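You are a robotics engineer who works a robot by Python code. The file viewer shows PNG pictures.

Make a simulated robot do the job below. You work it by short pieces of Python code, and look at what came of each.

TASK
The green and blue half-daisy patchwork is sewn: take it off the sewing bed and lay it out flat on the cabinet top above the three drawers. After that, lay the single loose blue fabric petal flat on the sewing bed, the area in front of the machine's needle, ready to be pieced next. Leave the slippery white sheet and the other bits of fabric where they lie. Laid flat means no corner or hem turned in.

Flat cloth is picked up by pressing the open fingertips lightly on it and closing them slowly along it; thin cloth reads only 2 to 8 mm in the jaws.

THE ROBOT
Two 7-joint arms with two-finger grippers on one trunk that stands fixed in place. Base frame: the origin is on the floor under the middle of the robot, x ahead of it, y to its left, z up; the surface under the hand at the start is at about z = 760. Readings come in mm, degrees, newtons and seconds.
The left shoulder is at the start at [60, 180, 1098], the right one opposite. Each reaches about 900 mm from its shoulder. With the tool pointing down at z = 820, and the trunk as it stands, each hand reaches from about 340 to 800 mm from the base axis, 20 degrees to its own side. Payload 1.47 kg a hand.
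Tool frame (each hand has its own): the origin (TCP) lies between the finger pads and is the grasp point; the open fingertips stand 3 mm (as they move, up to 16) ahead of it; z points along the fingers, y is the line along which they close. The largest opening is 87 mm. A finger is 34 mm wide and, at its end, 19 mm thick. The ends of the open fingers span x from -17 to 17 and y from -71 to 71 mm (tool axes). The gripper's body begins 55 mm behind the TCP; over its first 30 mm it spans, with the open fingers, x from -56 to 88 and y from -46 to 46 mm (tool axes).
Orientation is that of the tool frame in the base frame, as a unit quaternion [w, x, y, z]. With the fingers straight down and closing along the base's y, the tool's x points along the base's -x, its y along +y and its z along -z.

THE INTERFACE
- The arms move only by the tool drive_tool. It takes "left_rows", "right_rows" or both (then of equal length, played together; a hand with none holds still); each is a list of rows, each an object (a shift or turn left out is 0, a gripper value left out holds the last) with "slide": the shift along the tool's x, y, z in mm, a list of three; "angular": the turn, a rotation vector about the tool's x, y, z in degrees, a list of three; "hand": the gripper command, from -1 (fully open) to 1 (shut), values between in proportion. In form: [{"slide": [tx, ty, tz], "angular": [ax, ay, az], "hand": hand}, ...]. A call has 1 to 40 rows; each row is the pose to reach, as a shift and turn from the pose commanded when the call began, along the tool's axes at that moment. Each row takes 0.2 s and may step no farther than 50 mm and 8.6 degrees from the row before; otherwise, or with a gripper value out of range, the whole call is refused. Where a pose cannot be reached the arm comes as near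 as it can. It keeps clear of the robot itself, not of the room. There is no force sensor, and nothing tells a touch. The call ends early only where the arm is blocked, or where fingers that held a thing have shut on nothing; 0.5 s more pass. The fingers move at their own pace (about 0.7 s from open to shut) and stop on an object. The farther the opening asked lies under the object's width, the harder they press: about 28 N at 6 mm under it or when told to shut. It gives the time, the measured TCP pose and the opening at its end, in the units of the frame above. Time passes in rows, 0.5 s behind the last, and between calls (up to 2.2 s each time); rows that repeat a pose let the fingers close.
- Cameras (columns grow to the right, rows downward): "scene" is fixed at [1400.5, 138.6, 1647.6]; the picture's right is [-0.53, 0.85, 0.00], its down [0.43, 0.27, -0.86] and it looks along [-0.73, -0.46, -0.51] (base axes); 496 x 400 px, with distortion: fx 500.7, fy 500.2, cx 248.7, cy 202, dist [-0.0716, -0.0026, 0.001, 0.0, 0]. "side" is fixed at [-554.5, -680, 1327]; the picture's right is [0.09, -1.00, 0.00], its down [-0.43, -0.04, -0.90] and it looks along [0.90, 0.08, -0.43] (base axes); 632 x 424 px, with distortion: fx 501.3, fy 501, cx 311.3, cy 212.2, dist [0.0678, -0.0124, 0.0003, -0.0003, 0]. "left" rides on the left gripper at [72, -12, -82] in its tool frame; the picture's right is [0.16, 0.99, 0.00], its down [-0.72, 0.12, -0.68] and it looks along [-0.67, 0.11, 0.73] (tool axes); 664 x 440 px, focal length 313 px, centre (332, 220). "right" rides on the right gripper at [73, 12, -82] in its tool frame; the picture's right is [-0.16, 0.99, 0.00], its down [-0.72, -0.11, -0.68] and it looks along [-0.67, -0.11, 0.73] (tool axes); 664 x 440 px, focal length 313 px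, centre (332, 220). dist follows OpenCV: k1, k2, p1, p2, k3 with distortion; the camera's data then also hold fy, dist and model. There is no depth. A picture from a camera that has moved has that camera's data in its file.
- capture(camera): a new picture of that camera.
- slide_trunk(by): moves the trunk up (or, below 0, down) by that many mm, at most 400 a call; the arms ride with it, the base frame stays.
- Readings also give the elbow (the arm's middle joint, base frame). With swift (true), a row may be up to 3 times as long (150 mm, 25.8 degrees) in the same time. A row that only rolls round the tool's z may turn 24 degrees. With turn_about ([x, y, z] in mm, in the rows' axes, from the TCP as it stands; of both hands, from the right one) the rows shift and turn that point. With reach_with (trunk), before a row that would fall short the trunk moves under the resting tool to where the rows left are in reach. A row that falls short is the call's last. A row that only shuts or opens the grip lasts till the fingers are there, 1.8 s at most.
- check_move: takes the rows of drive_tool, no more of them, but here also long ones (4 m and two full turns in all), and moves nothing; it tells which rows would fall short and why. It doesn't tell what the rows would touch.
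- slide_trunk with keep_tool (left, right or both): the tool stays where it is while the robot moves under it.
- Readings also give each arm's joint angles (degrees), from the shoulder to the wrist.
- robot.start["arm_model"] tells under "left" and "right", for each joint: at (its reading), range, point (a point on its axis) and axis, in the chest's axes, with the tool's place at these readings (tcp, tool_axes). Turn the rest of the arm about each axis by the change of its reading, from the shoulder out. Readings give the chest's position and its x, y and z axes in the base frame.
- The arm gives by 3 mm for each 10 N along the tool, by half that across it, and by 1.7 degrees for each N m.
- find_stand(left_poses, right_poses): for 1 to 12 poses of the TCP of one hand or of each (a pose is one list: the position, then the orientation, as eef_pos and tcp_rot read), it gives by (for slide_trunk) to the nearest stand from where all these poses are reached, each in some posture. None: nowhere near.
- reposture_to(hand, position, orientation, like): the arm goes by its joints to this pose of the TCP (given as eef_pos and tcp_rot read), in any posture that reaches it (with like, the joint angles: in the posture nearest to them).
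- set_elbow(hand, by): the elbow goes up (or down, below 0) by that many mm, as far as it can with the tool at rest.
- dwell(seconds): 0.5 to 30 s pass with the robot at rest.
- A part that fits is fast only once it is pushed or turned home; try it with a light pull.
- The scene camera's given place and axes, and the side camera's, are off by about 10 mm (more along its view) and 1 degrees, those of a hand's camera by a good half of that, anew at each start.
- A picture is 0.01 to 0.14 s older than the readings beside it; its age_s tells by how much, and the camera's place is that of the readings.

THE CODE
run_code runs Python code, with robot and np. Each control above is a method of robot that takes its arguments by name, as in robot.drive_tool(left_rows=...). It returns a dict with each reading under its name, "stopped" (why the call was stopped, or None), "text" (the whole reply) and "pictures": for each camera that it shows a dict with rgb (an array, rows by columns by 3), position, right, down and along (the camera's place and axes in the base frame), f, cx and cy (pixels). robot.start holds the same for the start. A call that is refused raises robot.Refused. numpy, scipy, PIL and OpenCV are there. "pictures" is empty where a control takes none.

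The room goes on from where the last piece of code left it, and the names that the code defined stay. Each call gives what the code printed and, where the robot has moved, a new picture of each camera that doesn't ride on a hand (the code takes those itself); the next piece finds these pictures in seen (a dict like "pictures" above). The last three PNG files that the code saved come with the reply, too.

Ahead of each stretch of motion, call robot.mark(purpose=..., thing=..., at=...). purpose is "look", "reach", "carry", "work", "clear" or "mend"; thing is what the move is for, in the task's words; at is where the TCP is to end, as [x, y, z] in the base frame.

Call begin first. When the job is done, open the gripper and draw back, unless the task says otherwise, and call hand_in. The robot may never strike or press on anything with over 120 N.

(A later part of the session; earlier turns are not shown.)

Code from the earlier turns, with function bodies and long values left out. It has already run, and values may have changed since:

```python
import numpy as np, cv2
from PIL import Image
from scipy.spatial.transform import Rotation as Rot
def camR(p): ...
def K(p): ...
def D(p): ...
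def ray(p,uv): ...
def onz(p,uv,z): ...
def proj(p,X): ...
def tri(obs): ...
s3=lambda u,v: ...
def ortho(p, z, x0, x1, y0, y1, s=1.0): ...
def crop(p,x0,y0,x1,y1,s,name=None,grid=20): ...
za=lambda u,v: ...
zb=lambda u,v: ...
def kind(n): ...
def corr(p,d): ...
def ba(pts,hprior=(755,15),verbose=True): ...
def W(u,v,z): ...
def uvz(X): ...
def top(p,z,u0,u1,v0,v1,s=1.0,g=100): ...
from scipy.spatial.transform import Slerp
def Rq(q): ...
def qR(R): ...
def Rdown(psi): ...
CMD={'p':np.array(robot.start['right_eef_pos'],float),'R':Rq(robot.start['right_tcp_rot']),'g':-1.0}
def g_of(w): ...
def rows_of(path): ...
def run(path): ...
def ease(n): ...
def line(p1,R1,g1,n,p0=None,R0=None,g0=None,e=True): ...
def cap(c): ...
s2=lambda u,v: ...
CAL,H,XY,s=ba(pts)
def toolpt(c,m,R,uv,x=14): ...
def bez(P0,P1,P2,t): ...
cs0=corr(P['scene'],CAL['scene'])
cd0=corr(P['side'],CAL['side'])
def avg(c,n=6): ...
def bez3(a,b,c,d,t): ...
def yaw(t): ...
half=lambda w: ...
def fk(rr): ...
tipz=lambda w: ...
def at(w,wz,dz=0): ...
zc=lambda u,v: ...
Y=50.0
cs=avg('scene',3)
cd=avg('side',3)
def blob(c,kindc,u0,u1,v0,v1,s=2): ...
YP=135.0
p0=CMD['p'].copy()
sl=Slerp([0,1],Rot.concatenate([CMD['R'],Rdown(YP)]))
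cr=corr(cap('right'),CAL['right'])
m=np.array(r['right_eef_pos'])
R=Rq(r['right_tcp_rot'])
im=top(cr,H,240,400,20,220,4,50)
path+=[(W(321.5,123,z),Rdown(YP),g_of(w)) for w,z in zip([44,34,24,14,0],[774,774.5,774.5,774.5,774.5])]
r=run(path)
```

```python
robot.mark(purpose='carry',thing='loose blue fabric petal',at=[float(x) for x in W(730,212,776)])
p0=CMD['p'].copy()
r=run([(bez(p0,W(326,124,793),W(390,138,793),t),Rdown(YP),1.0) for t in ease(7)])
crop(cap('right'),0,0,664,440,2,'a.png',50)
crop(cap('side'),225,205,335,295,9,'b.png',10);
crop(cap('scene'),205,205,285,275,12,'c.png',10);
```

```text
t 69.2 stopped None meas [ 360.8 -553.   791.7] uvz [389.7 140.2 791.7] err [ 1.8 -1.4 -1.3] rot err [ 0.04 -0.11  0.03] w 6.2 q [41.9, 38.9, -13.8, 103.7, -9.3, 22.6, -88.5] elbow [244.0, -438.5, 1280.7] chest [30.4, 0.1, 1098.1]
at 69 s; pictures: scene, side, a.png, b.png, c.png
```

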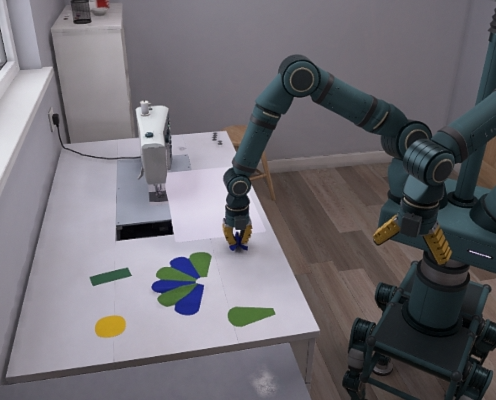

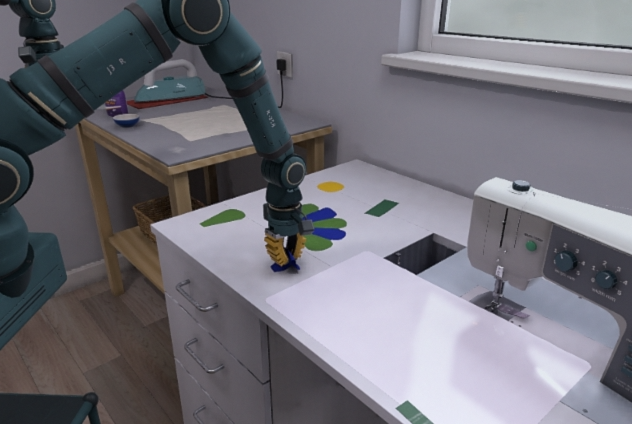

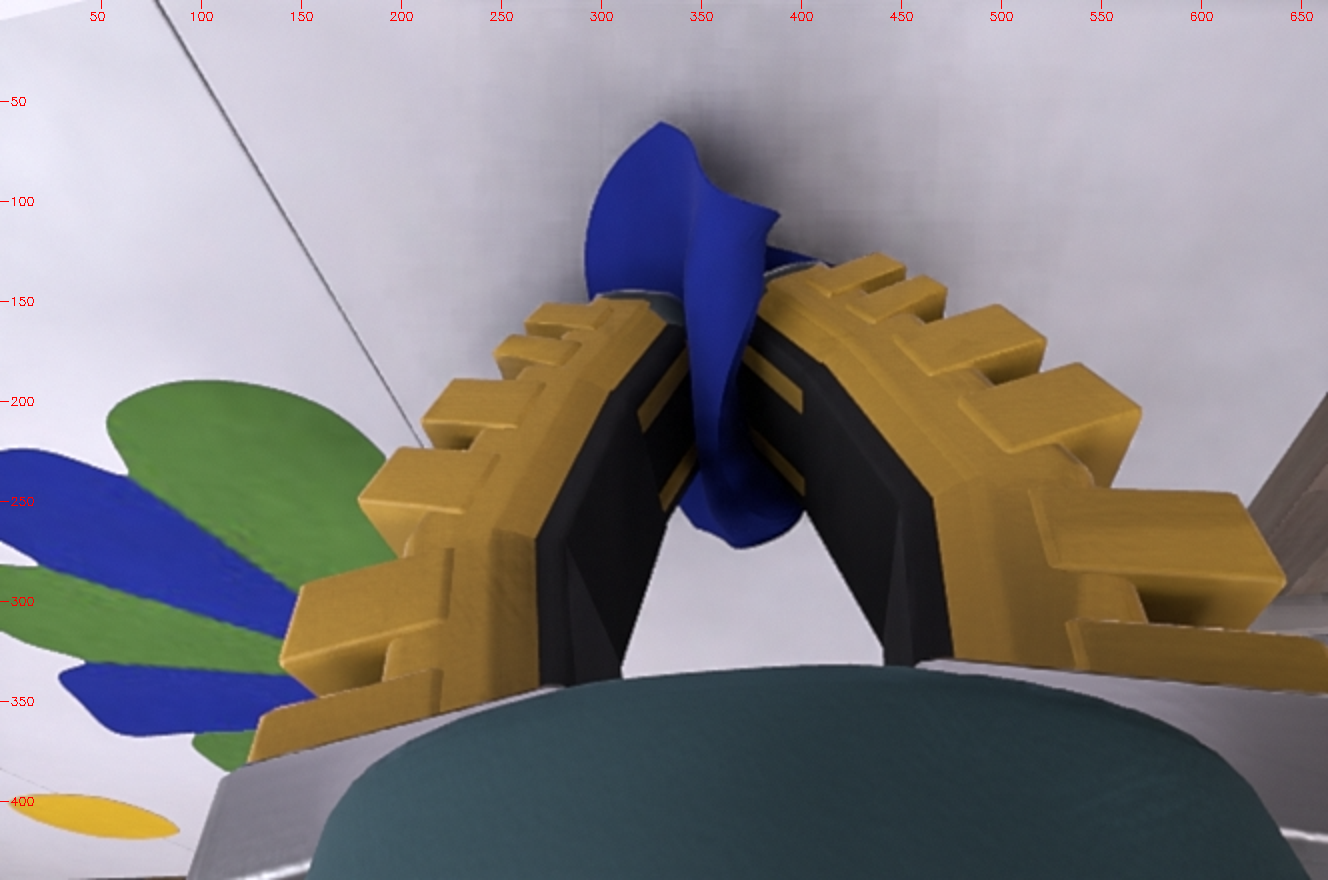

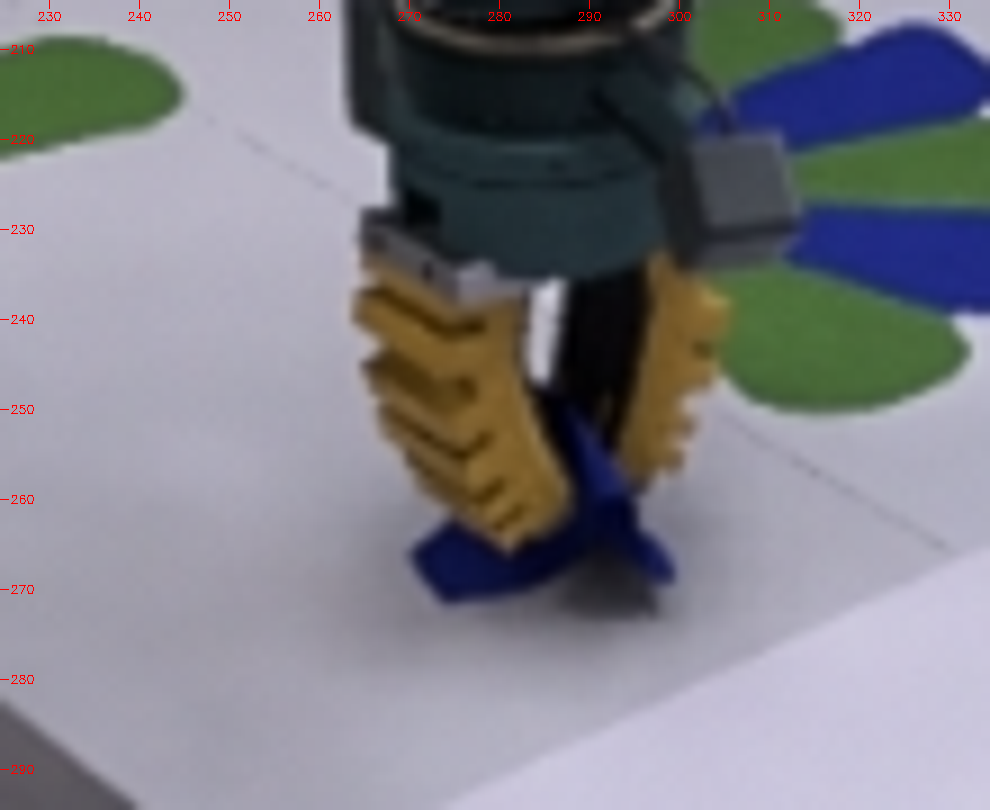

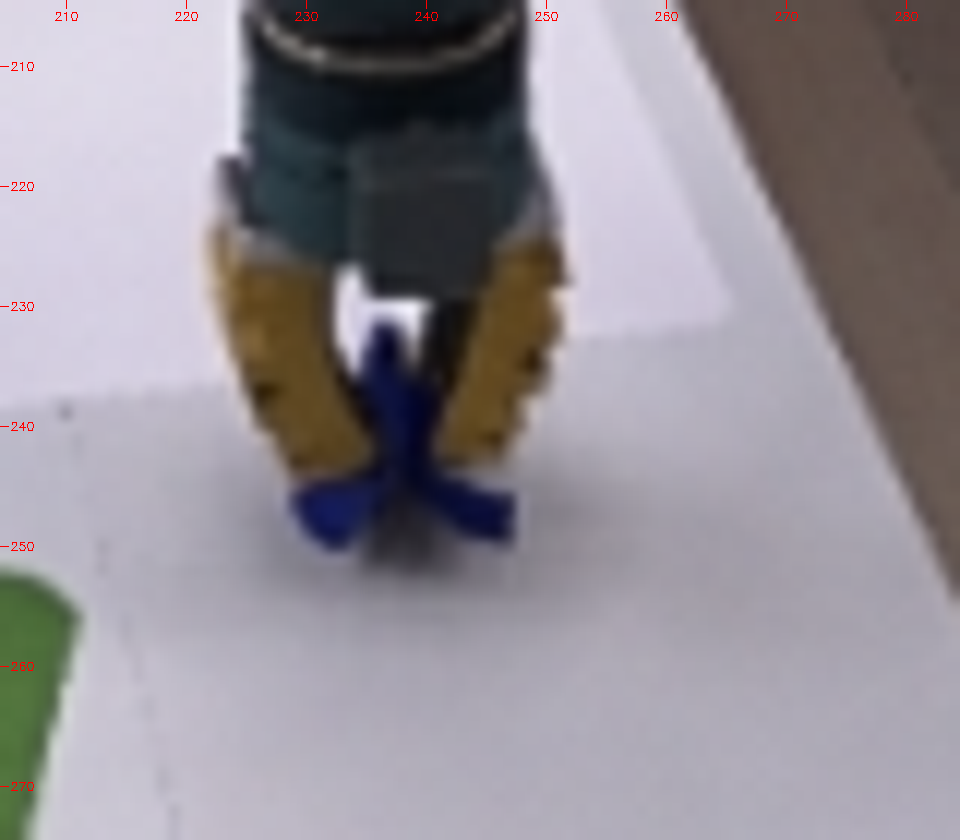

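```python
robot.mark(purpose='carry',thing='loose blue fabric petal',at=[float(x) for x in W(730,212,776)])
p0=CMD['p'].copy()
r=run([(bez3(p0,W(440,150,808),W(700,207,808),W(730,212,791),t),Rdown(YP),1.0) for t in ease(16)]); print(fk(r))
crop(cap('right'),0,0,664,440,2,'a.png',50)
crop(cap('side'),390,255,520,365,8,'b.png',10);
crop(cap('scene'),150,150,240,220,11,'c.png',10);
```

```text
t 72.6 stopped None meas [ 170.3 -843.8  790.4] uvz [729.9 211.7 790.4] err [-0.2  0.3 -0.6] rot err [ 0.09 -0.21  0.03] w 6.2 q [80.2, 60.7, -1.2, 40.0, -2.4, 59.6, -124.8] elbow [117.2, -538.8, 1120.5] chest [30.4, -0.0, 1096.3]
[ 170.59696635 -844.24550294  788.91175177]
at 73 s; pictures: scene, side, a.png, b.png, c.png
```

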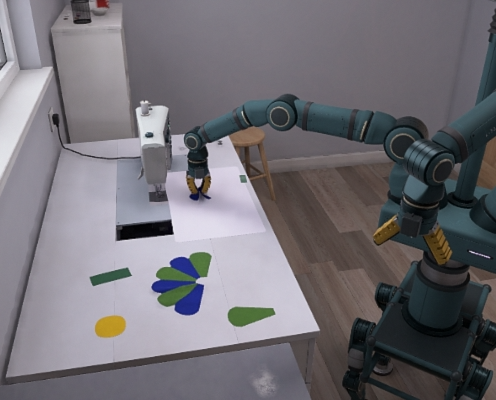

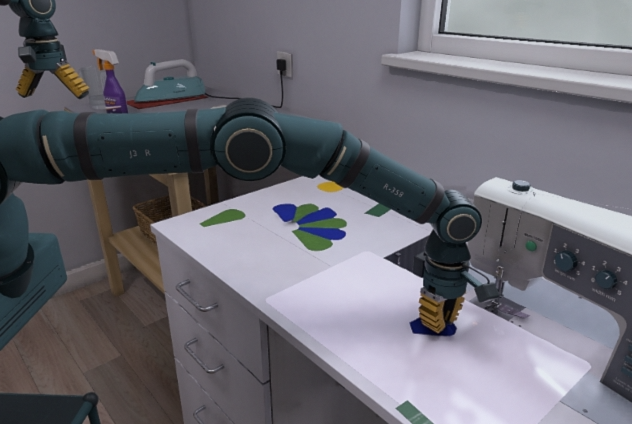

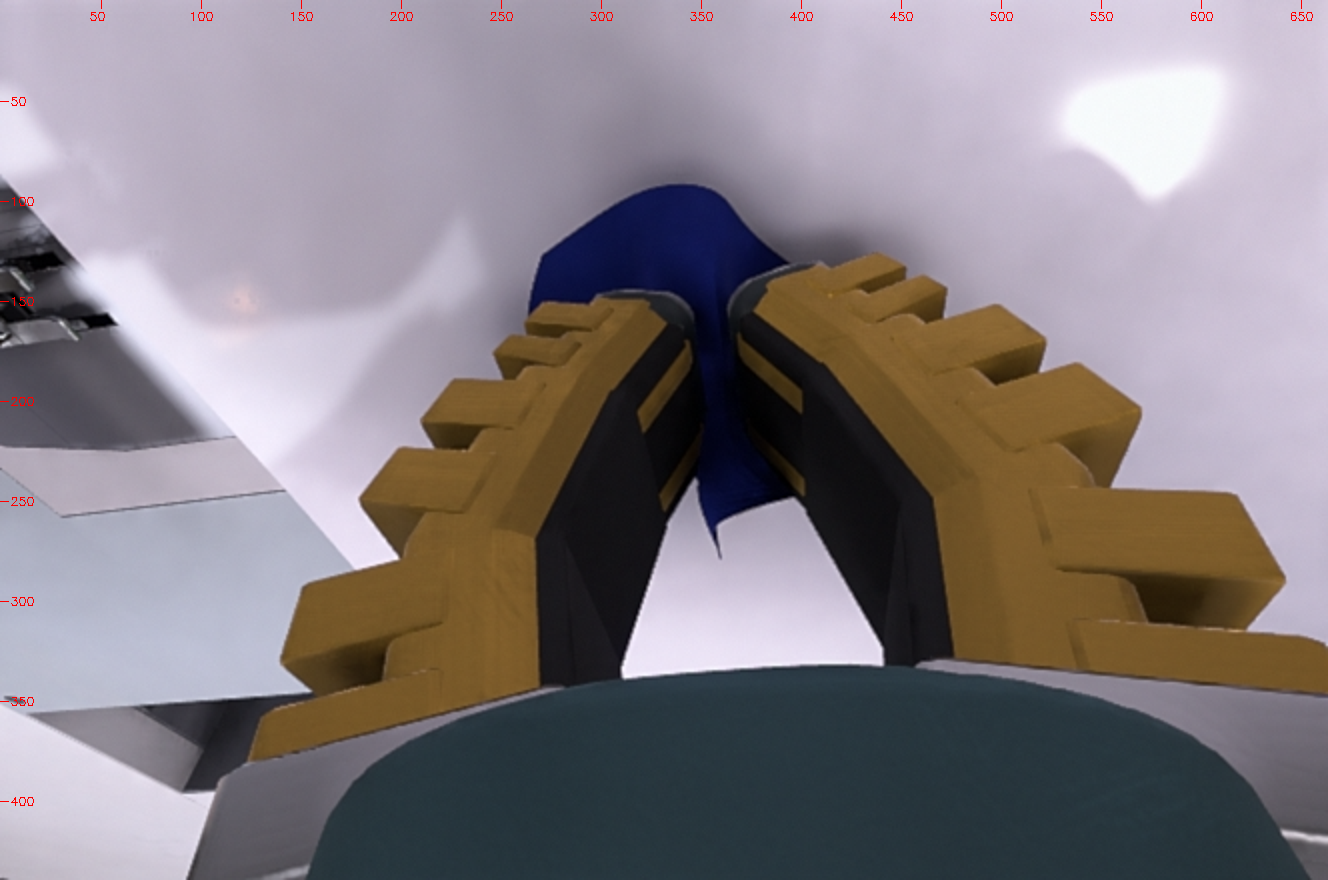

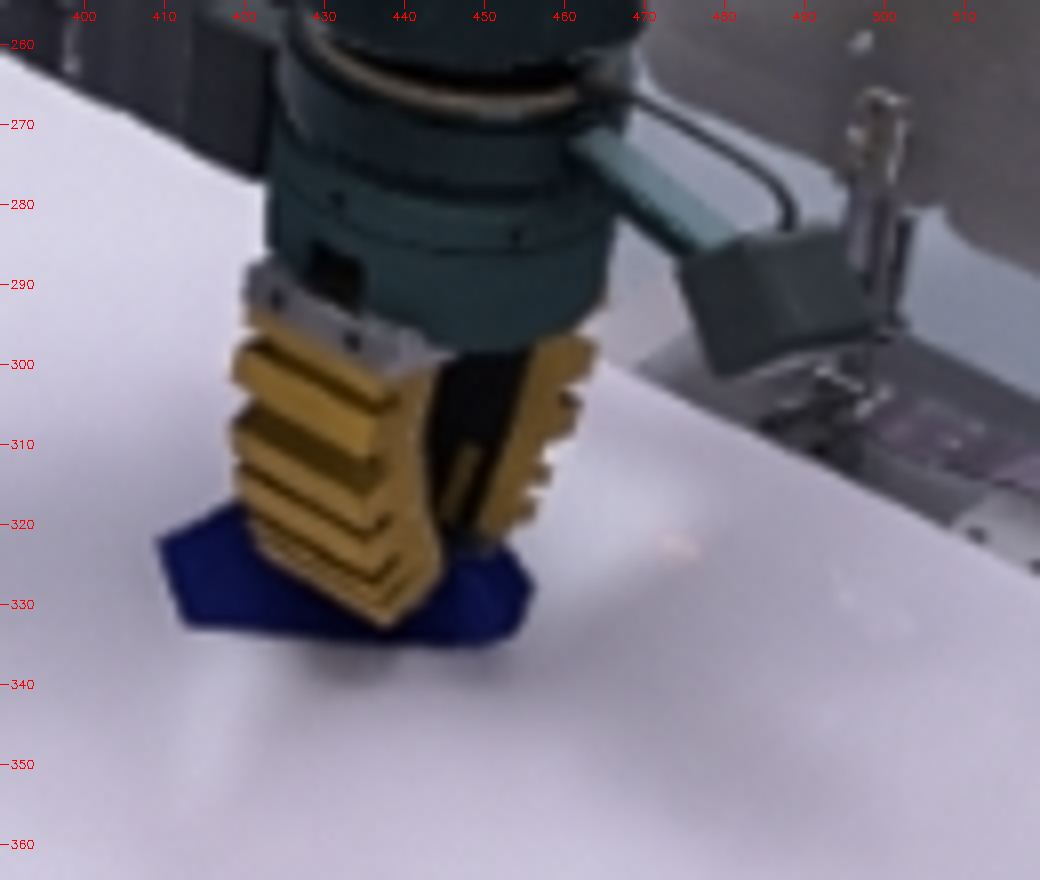

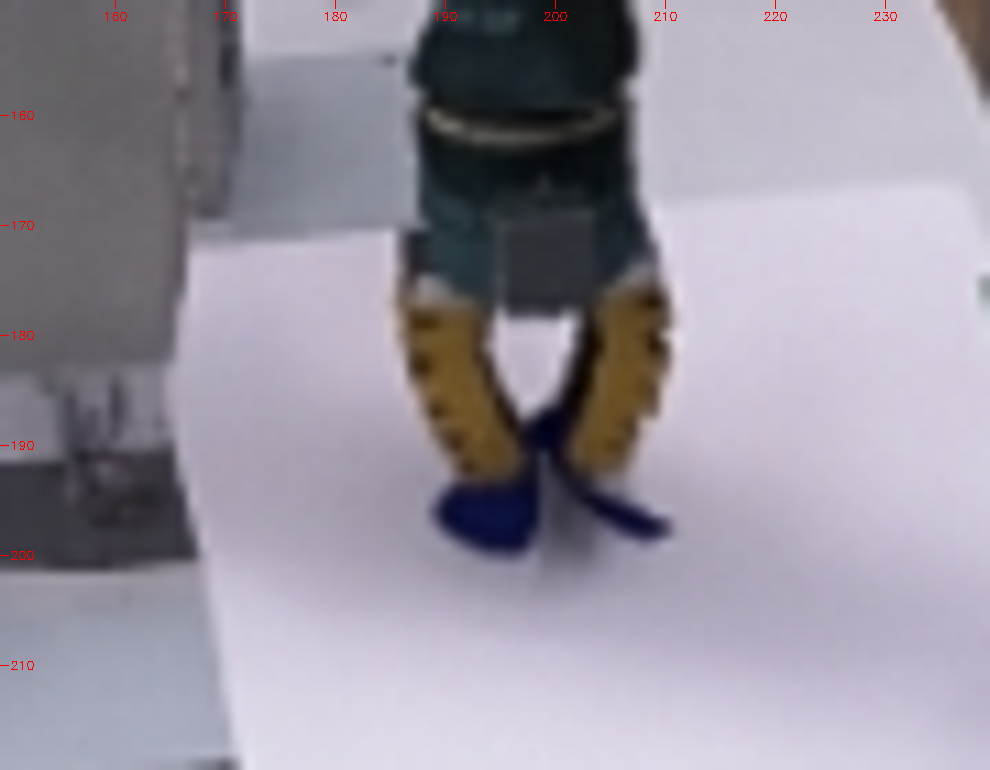

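```python
robot.mark(purpose='clear',thing='loose blue fabric petal',at=[float(x) for x in W(730,212,820)])
path=[(W(730,212,z),Rdown(YP),g_of(w)) for z,w in [(789,14),(787,22),(785,30),(787,39),(790,48),(796,55),(806,55),(815,55),(820,55)]]
r=run(path)
cs=avg('scene',3); cd=avg('side',3); cr=corr(cap('right'),CAL['right'])
crop(cr,0,0,664,440,2,'a.png',50)
crop(cd,380,255,510,365,8,'b.png',10);
Image.fromarray(np.hstack([top(c,H,630,830,100,350,2.5,50) for c in (cd,cs,cr)])).save('c.png')
```

```text
t 75.1 stopped None meas [ 169.9 -845.4  820.6] uvz [731.4 212.5 820.6] err [-0.6 -1.3  0.6] rot err [ 0.04 -0.11  0.03] w 56.2 q [80.2, 56.7, -1.1, 43.0, -2.5, 60.5, -124.8] elbow [116.4, -538.5, 1146.7] chest [30.4, 0.2, 1096.3]
at 75 s; pictures: scene, side, a.png, b.png, c.png
```

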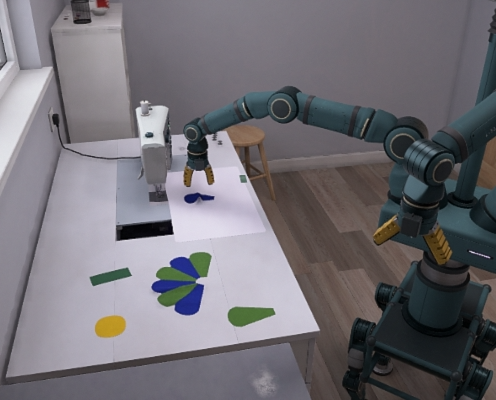

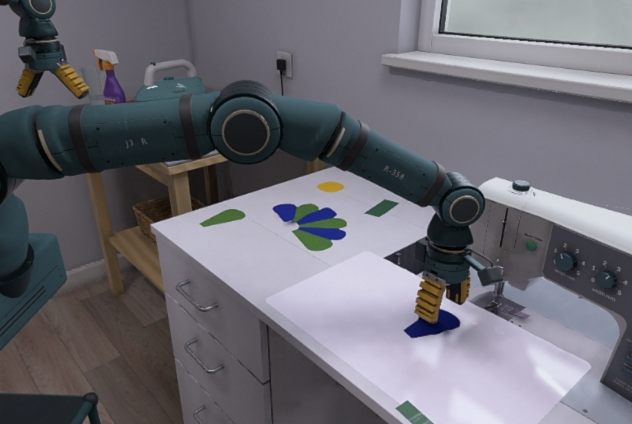

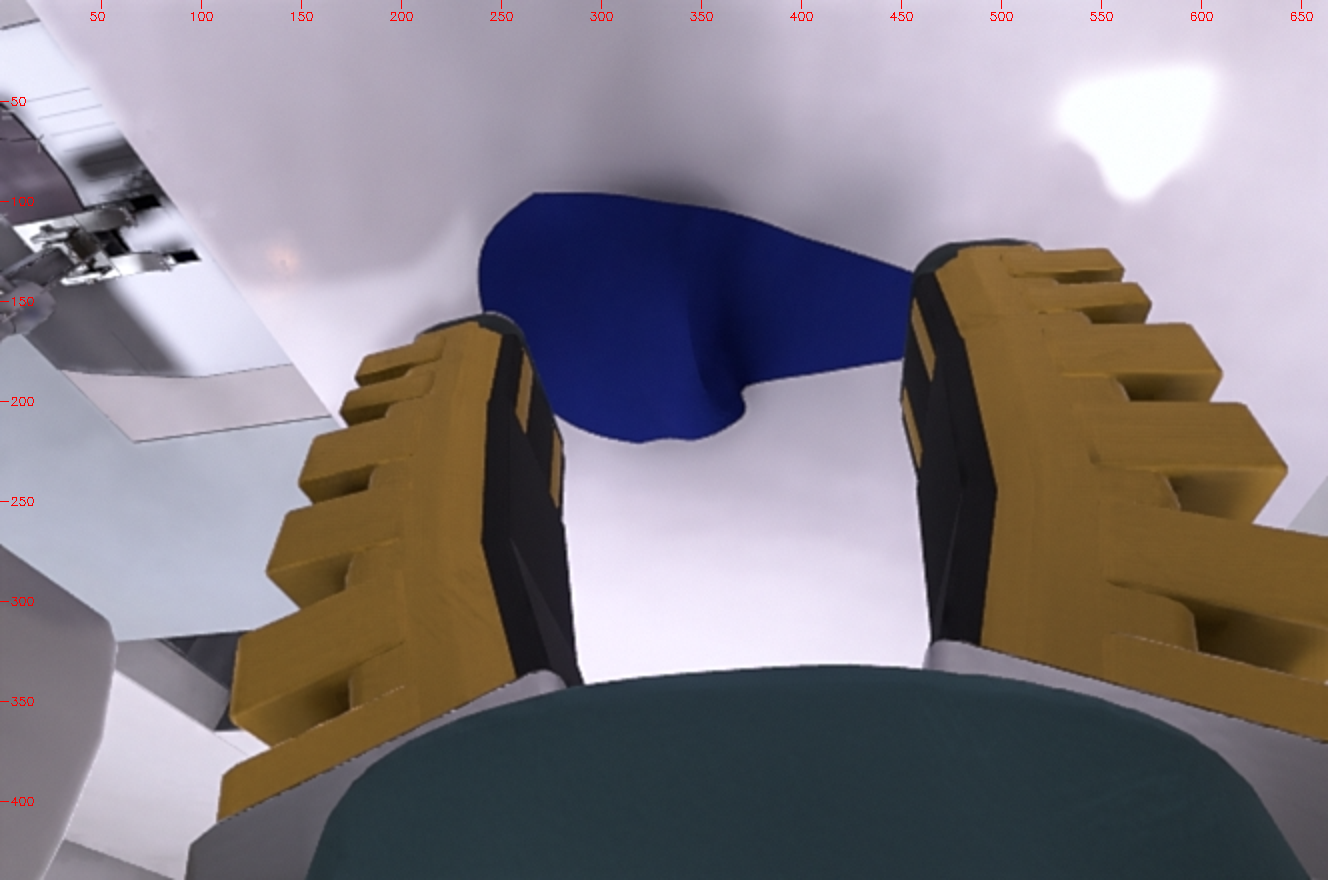

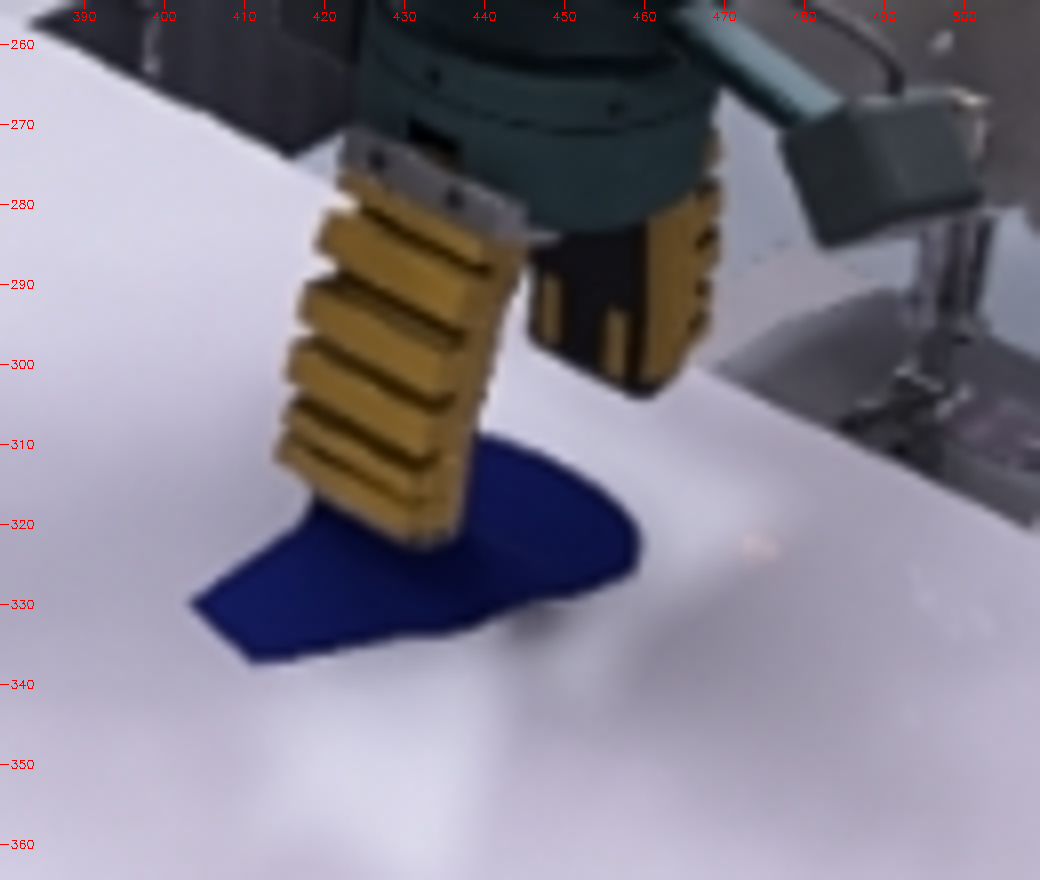

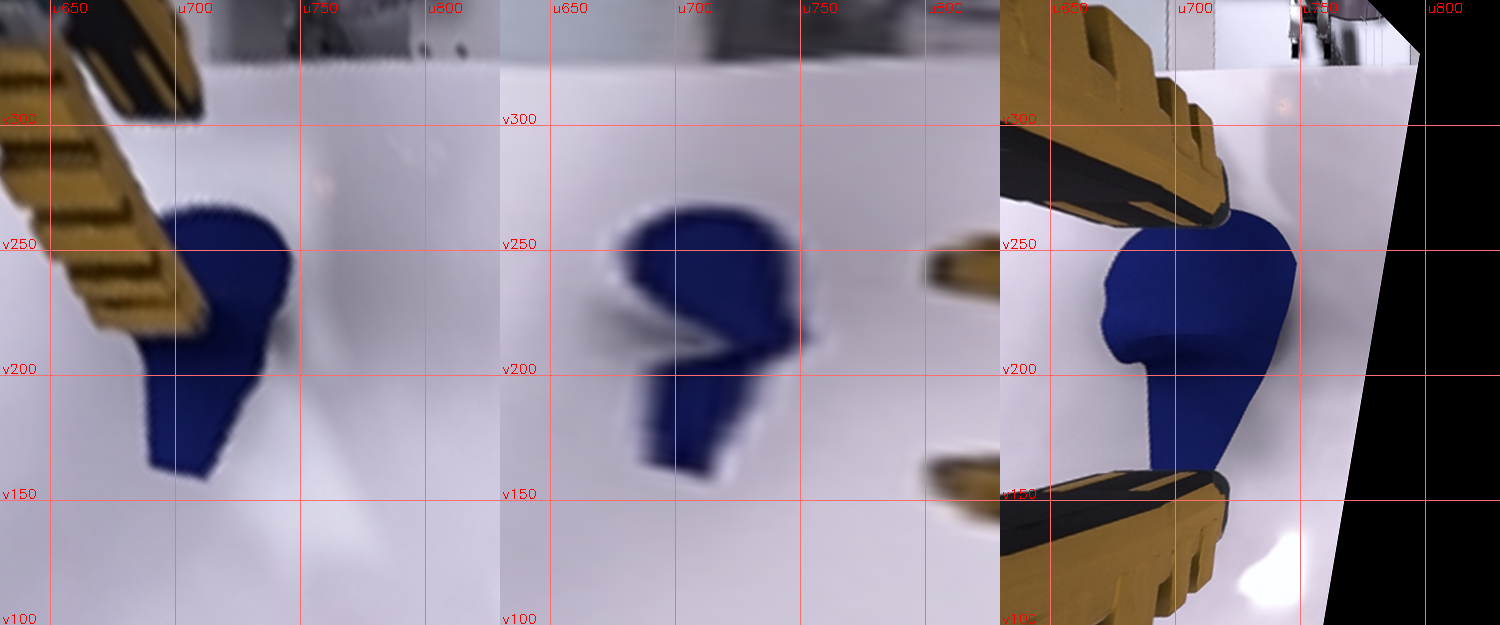

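```python
Y=128.0
robot.mark(purpose='work',thing='loose blue fabric petal',at=[float(x) for x in W(724,213,773)])
p0=CMD['p'].copy(); sl=Slerp([0,1],Rot.concatenate([CMD['R'],Rdown(Y)]))
path=[(bez(p0,W(703,213,815),W(703,213,788),t),sl(min(t*1.1,1)),g_of(40)) for t in [.1,.32,.6,.84,1]]
path+=[(W(703,213,z),Rdown(Y),g_of(40)) for z in (781,777,774.5)]
for t,w in zip(ease(6),[46,52,58,62,62,62]):
    path.append((W(703+21*t,213,759+tipz(w)),Rdown(Y+5*t),g_of(w)))
r=run(path); print(fk(r))
cs=avg('scene',3); cd=avg('side',3); cr=corr(cap('right'),CAL['right'])
crop(cr,0,0,664,440,2,'a.png',50)
crop(cd,380,255,510,365,8,'b.png',10);
Image.fromarray(np.hstack([top(c,H,630,830,100,350,2.5,50) for c in (cd,cs,cr)])).save('c.png')
```

```text
t 79.0 stopped None meas [ 176.  -841.2  776.4] uvz [724.1 213.9 776.4] err [ 0.6 -0.7  4.1] rot err [-0.26  0.02 -0.18] w 54.8 q [79.5, 61.9, -1.5, 40.2, -2.5, 58.0, -121.9] elbow [119.4, -539.3, 1114.2] chest [29.0, 0.9, 1096.6]
[ 176.27985346 -839.93028311  774.5197851 ]
at 79 s; pictures: scene, side, a.png, b.png, c.png
```

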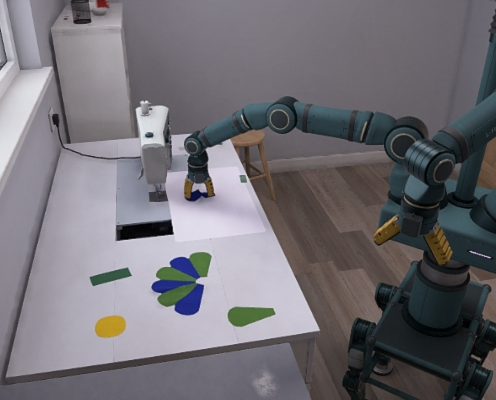

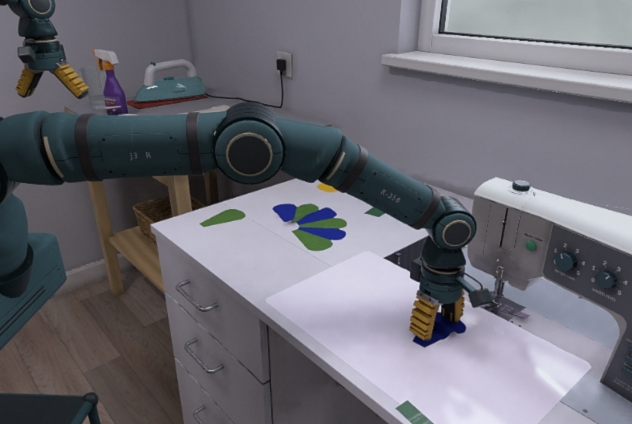

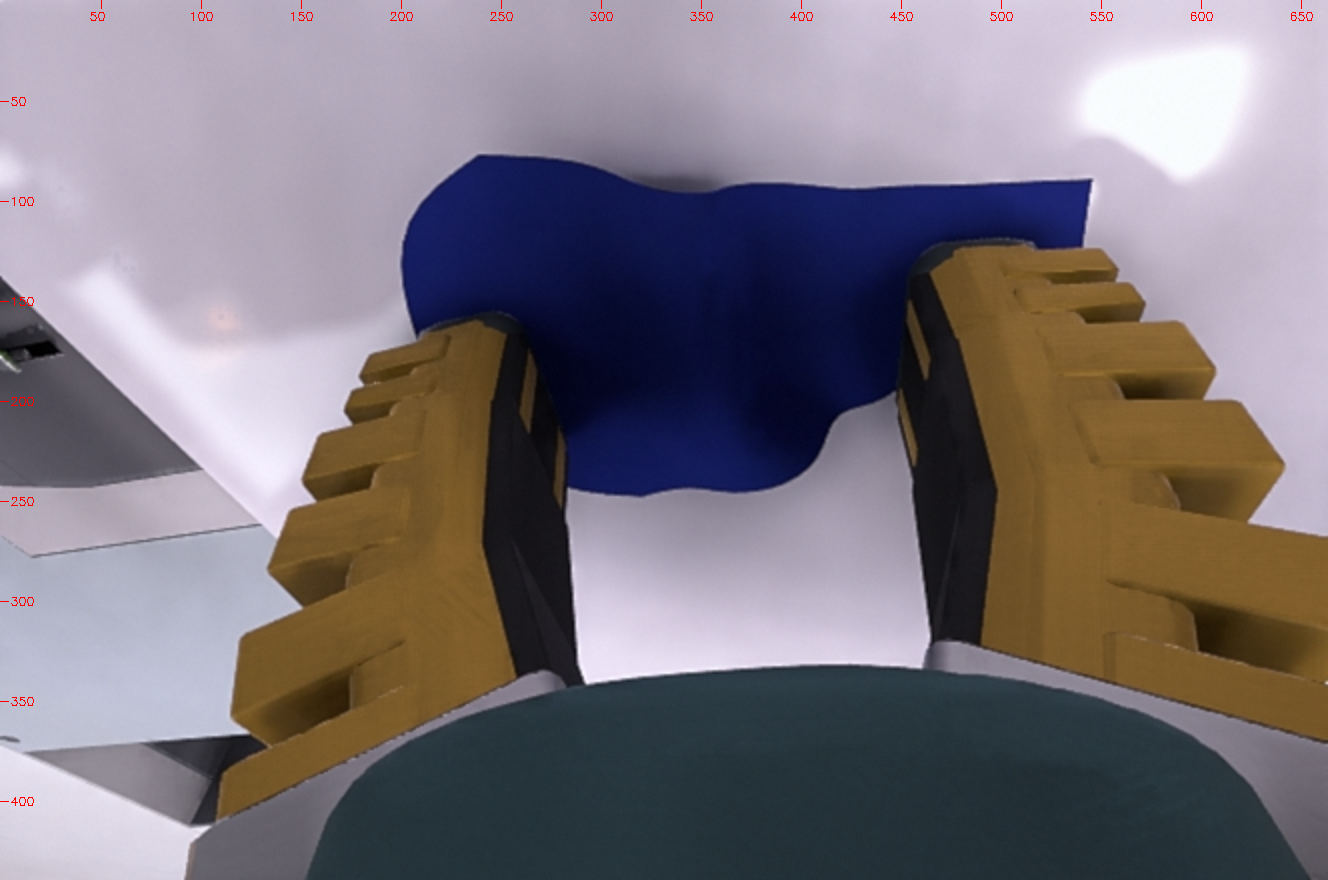

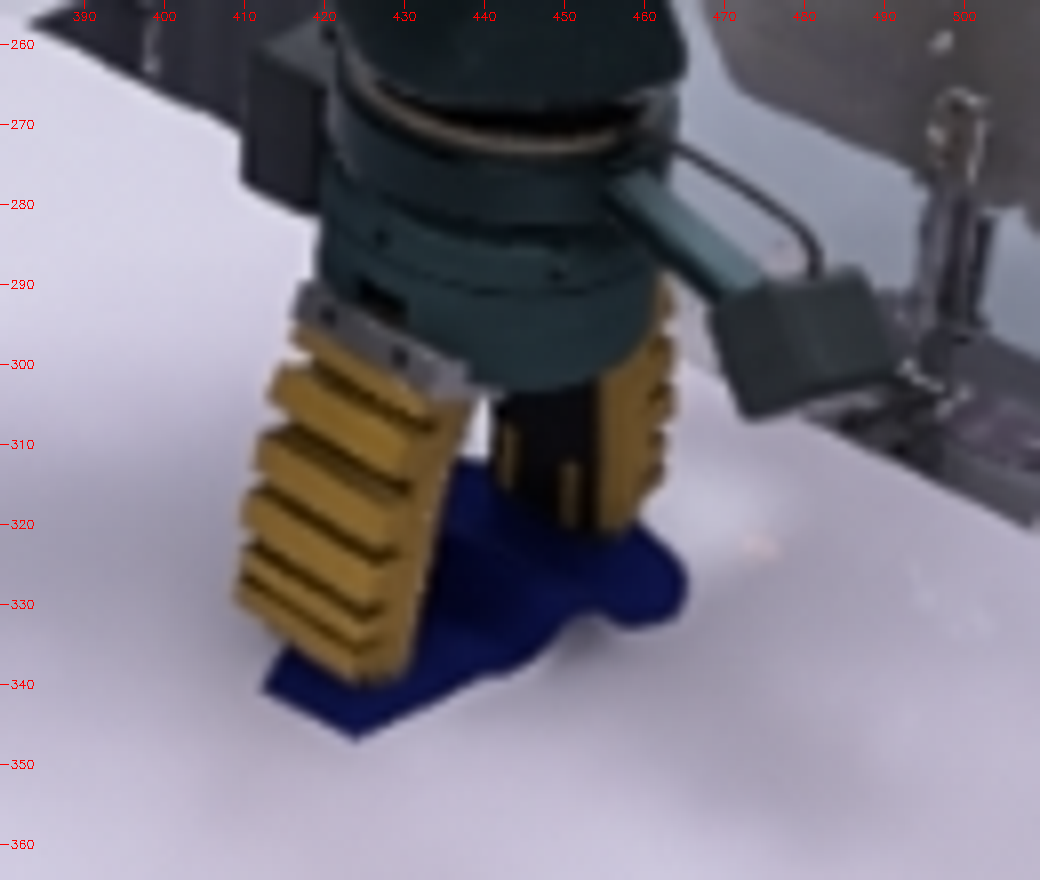

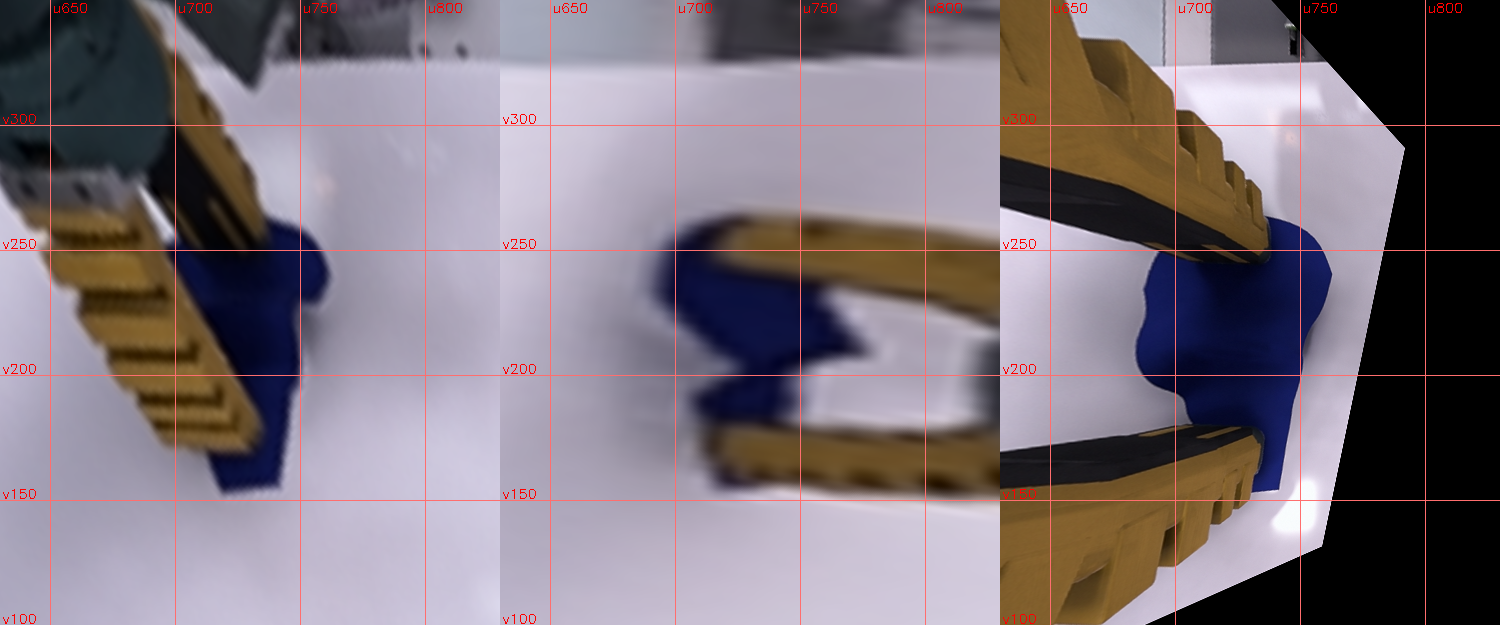

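```python
Y=133.0
robot.mark(purpose='work',thing='loose blue fabric petal',at=[float(x) for x in W(733,213,812)])
path=[(W(u,213,z),Rdown(Y),g_of(w)) for u,z,w in [(726.5,772,68),(729,771,72),(731.5,770.5,76),(734,770.5,80),(734,776,84),(734,788,84),(733,802,66),(733,812,56)]]
r=run(path)
cs=avg('scene',3); cd=avg('side',3); cr=corr(cap('right'),CAL['right'])
crop(cr,0,0,664,440,2,'a.png',50)
crop(cd,380,255,510,365,8,'b.png',10);
Image.fromarray(np.hstack([top(c,H,630,830,100,350,2.5,50) for c in (cd,cs,cr)])).save('c.png')
```

```text
t 81.1 stopped None meas [ 169.2 -845.3  811.1] uvz [731.8 212.  811.1] err [ 0.1  1.6 -0.9] rot err [ 0.06  0.15 -0.29] w 57.6 q [80.1, 58.3, -1.3, 41.4, -2.6, 60.6, -122.4] elbow [117.8, -536.8, 1134.2] chest [31.3, -0.7, 1097.3]
at 81 s; pictures: scene, side, a.png, b.png, c.png
```

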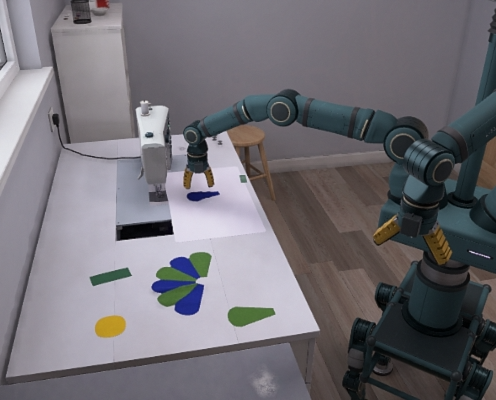

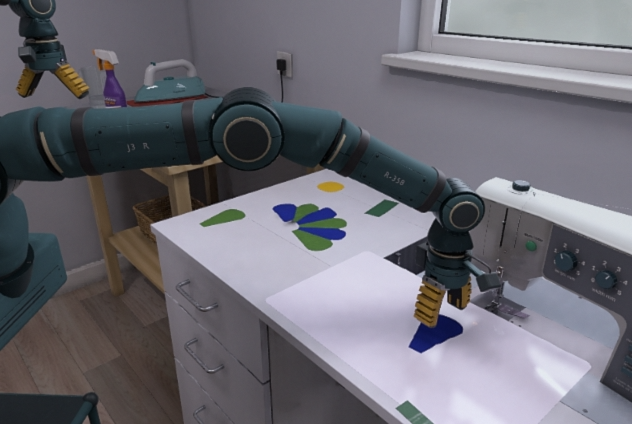

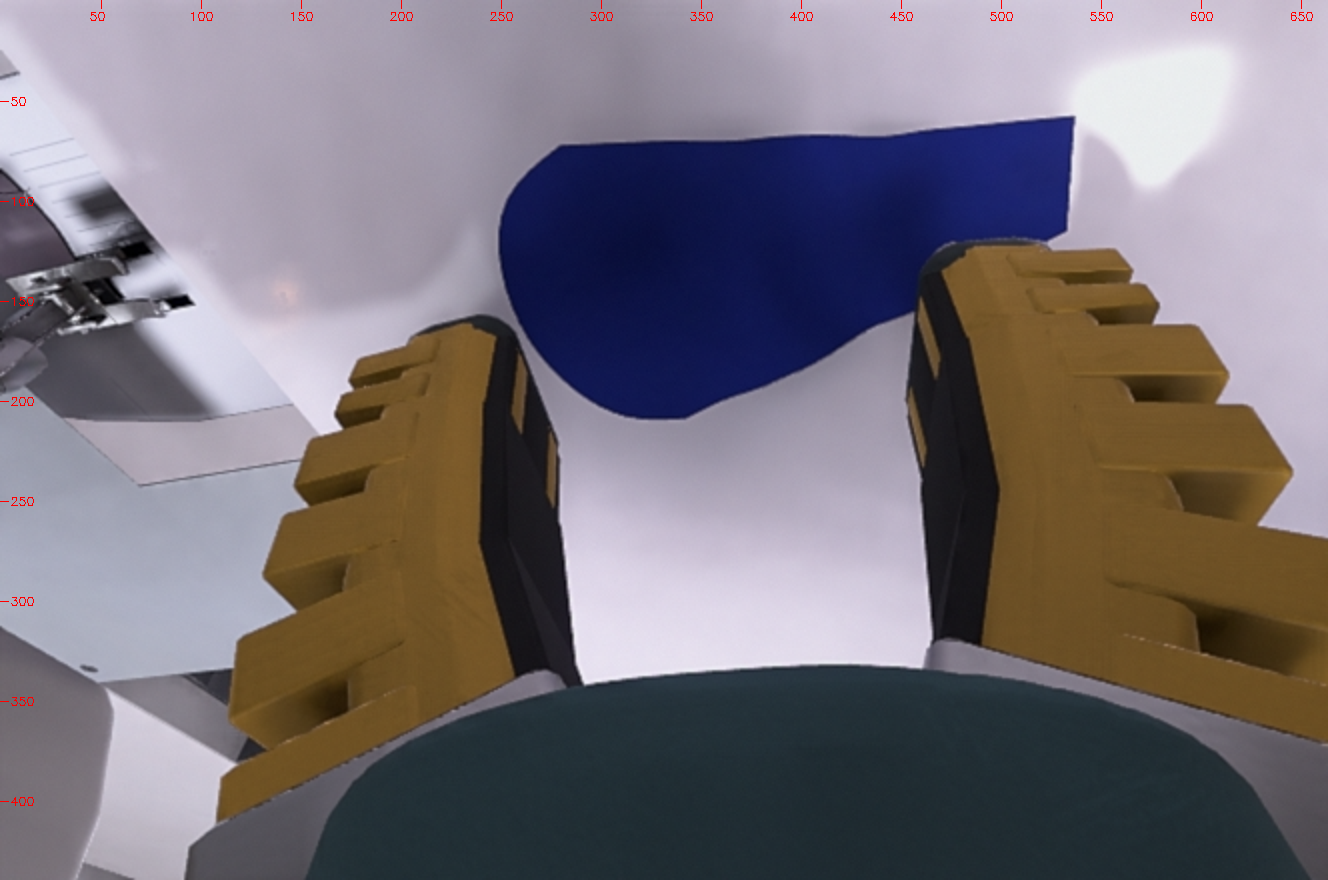

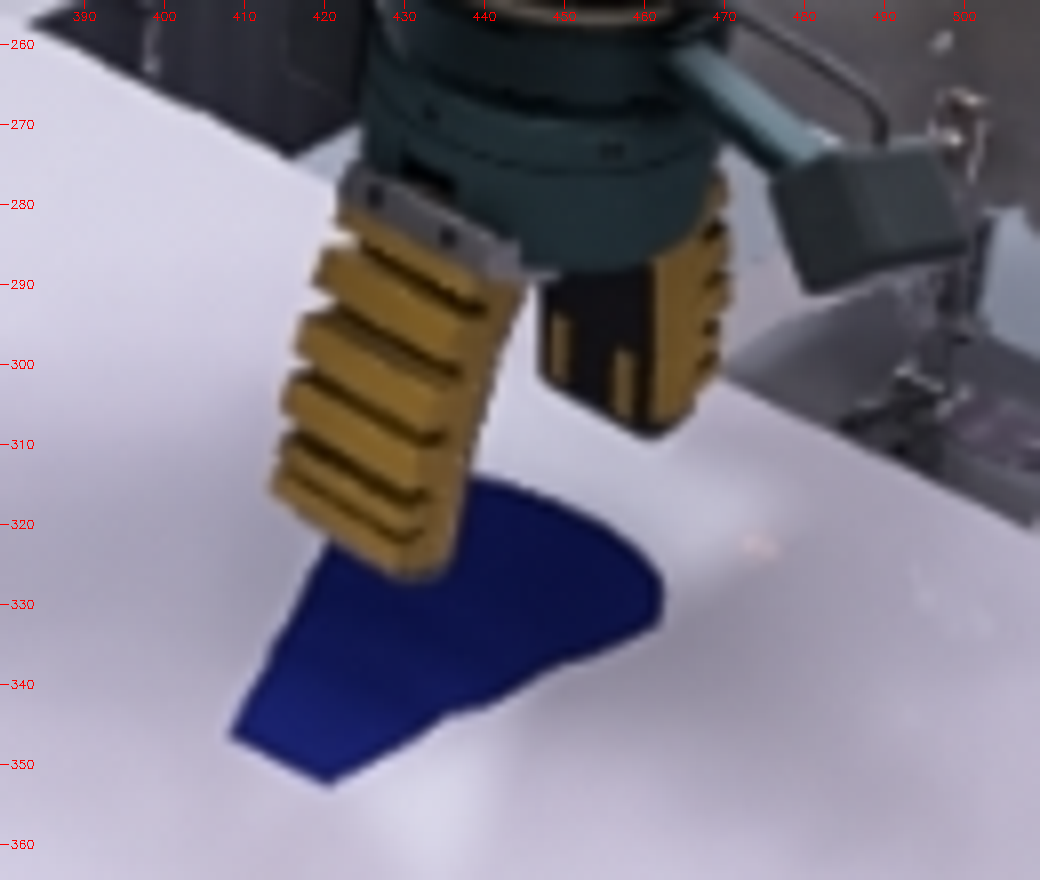

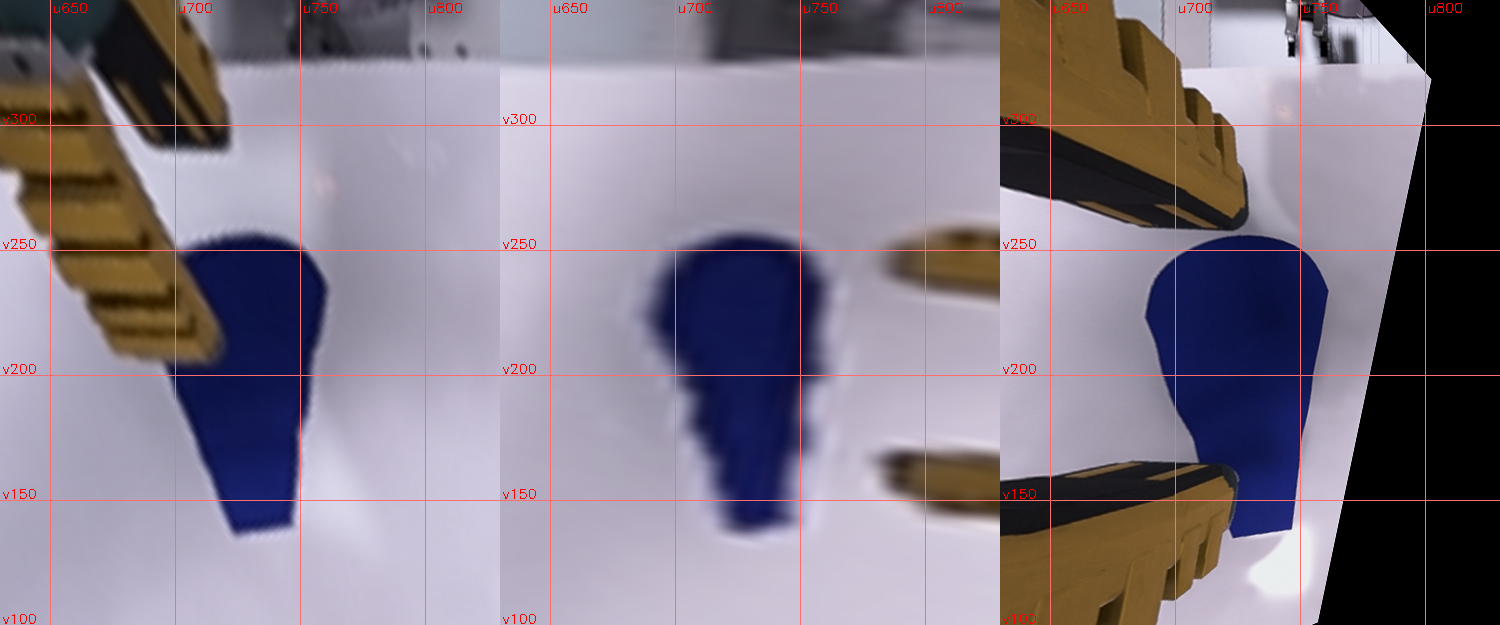

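```python
S0=blob(cd0,'g',765,880,10,110); print('was',S0,blob(cs0,'g',765,880,10,110)); print('now',blob(cs,'g',765,880,8,110))
YS=130.0
robot.mark(purpose='mend',thing='small green fabric strip',at=[float(x) for x in W(826,30,776)])
p0=CMD['p'].copy(); sl=Slerp([0,1],Rot.concatenate([CMD['R'],Rdown(YS)]))
r=run([(bez(p0,W(800,70,850),W(826,30,812),t),sl(min(t,1)),1.0) for t in ease(10)]); print(fk(r))
cr=corr(cap('right'),CAL['right'])
crop(cr,0,0,664,440,2,'a.png',50)
Image.fromarray(np.hstack([top(cd0,H,760,880,-10,110,6,20),top(cr,H,760,880,-10,110,6,20)])).save('b.png')
```

```text
was {'c': array([804.4,  66.4]), 'lo': array([775.,  40.]), 'hi': array([833.5,  93. ]), 'ang': np.float64(38.6), 'area': 1446.5} {'c': array([804.6,  66.3]), 'lo': array([778.5,  46.5]), 'hi': array([829.,  86.]), 'ang': np.float64(35.7), 'area': 975.25}
now {'c': array([824.8,  28.6]), 'lo': array([795.5,  17. ]), 'hi': array([854.,  40.]), 'ang': np.float64(174.3), 'area': 1070.25}
t 83.4 stopped None meas [ -27.  -782.4  809.6] uvz [826.3  28.9 809.6] err [-1.   0.5 -2.4] rot err [ 0.04 -0.11 -0.12] w 0.2 q [99.6, 45.5, 2.6, 70.1, 1.4, 44.6, -138.8] elbow [14.0, -522.4, 1211.8] chest [31.3, -0.7, 1097.3]
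[ -24.10054907 -783.31598435  809.63460971]
at 83 s; pictures: scene, side, a.png, b.png
```

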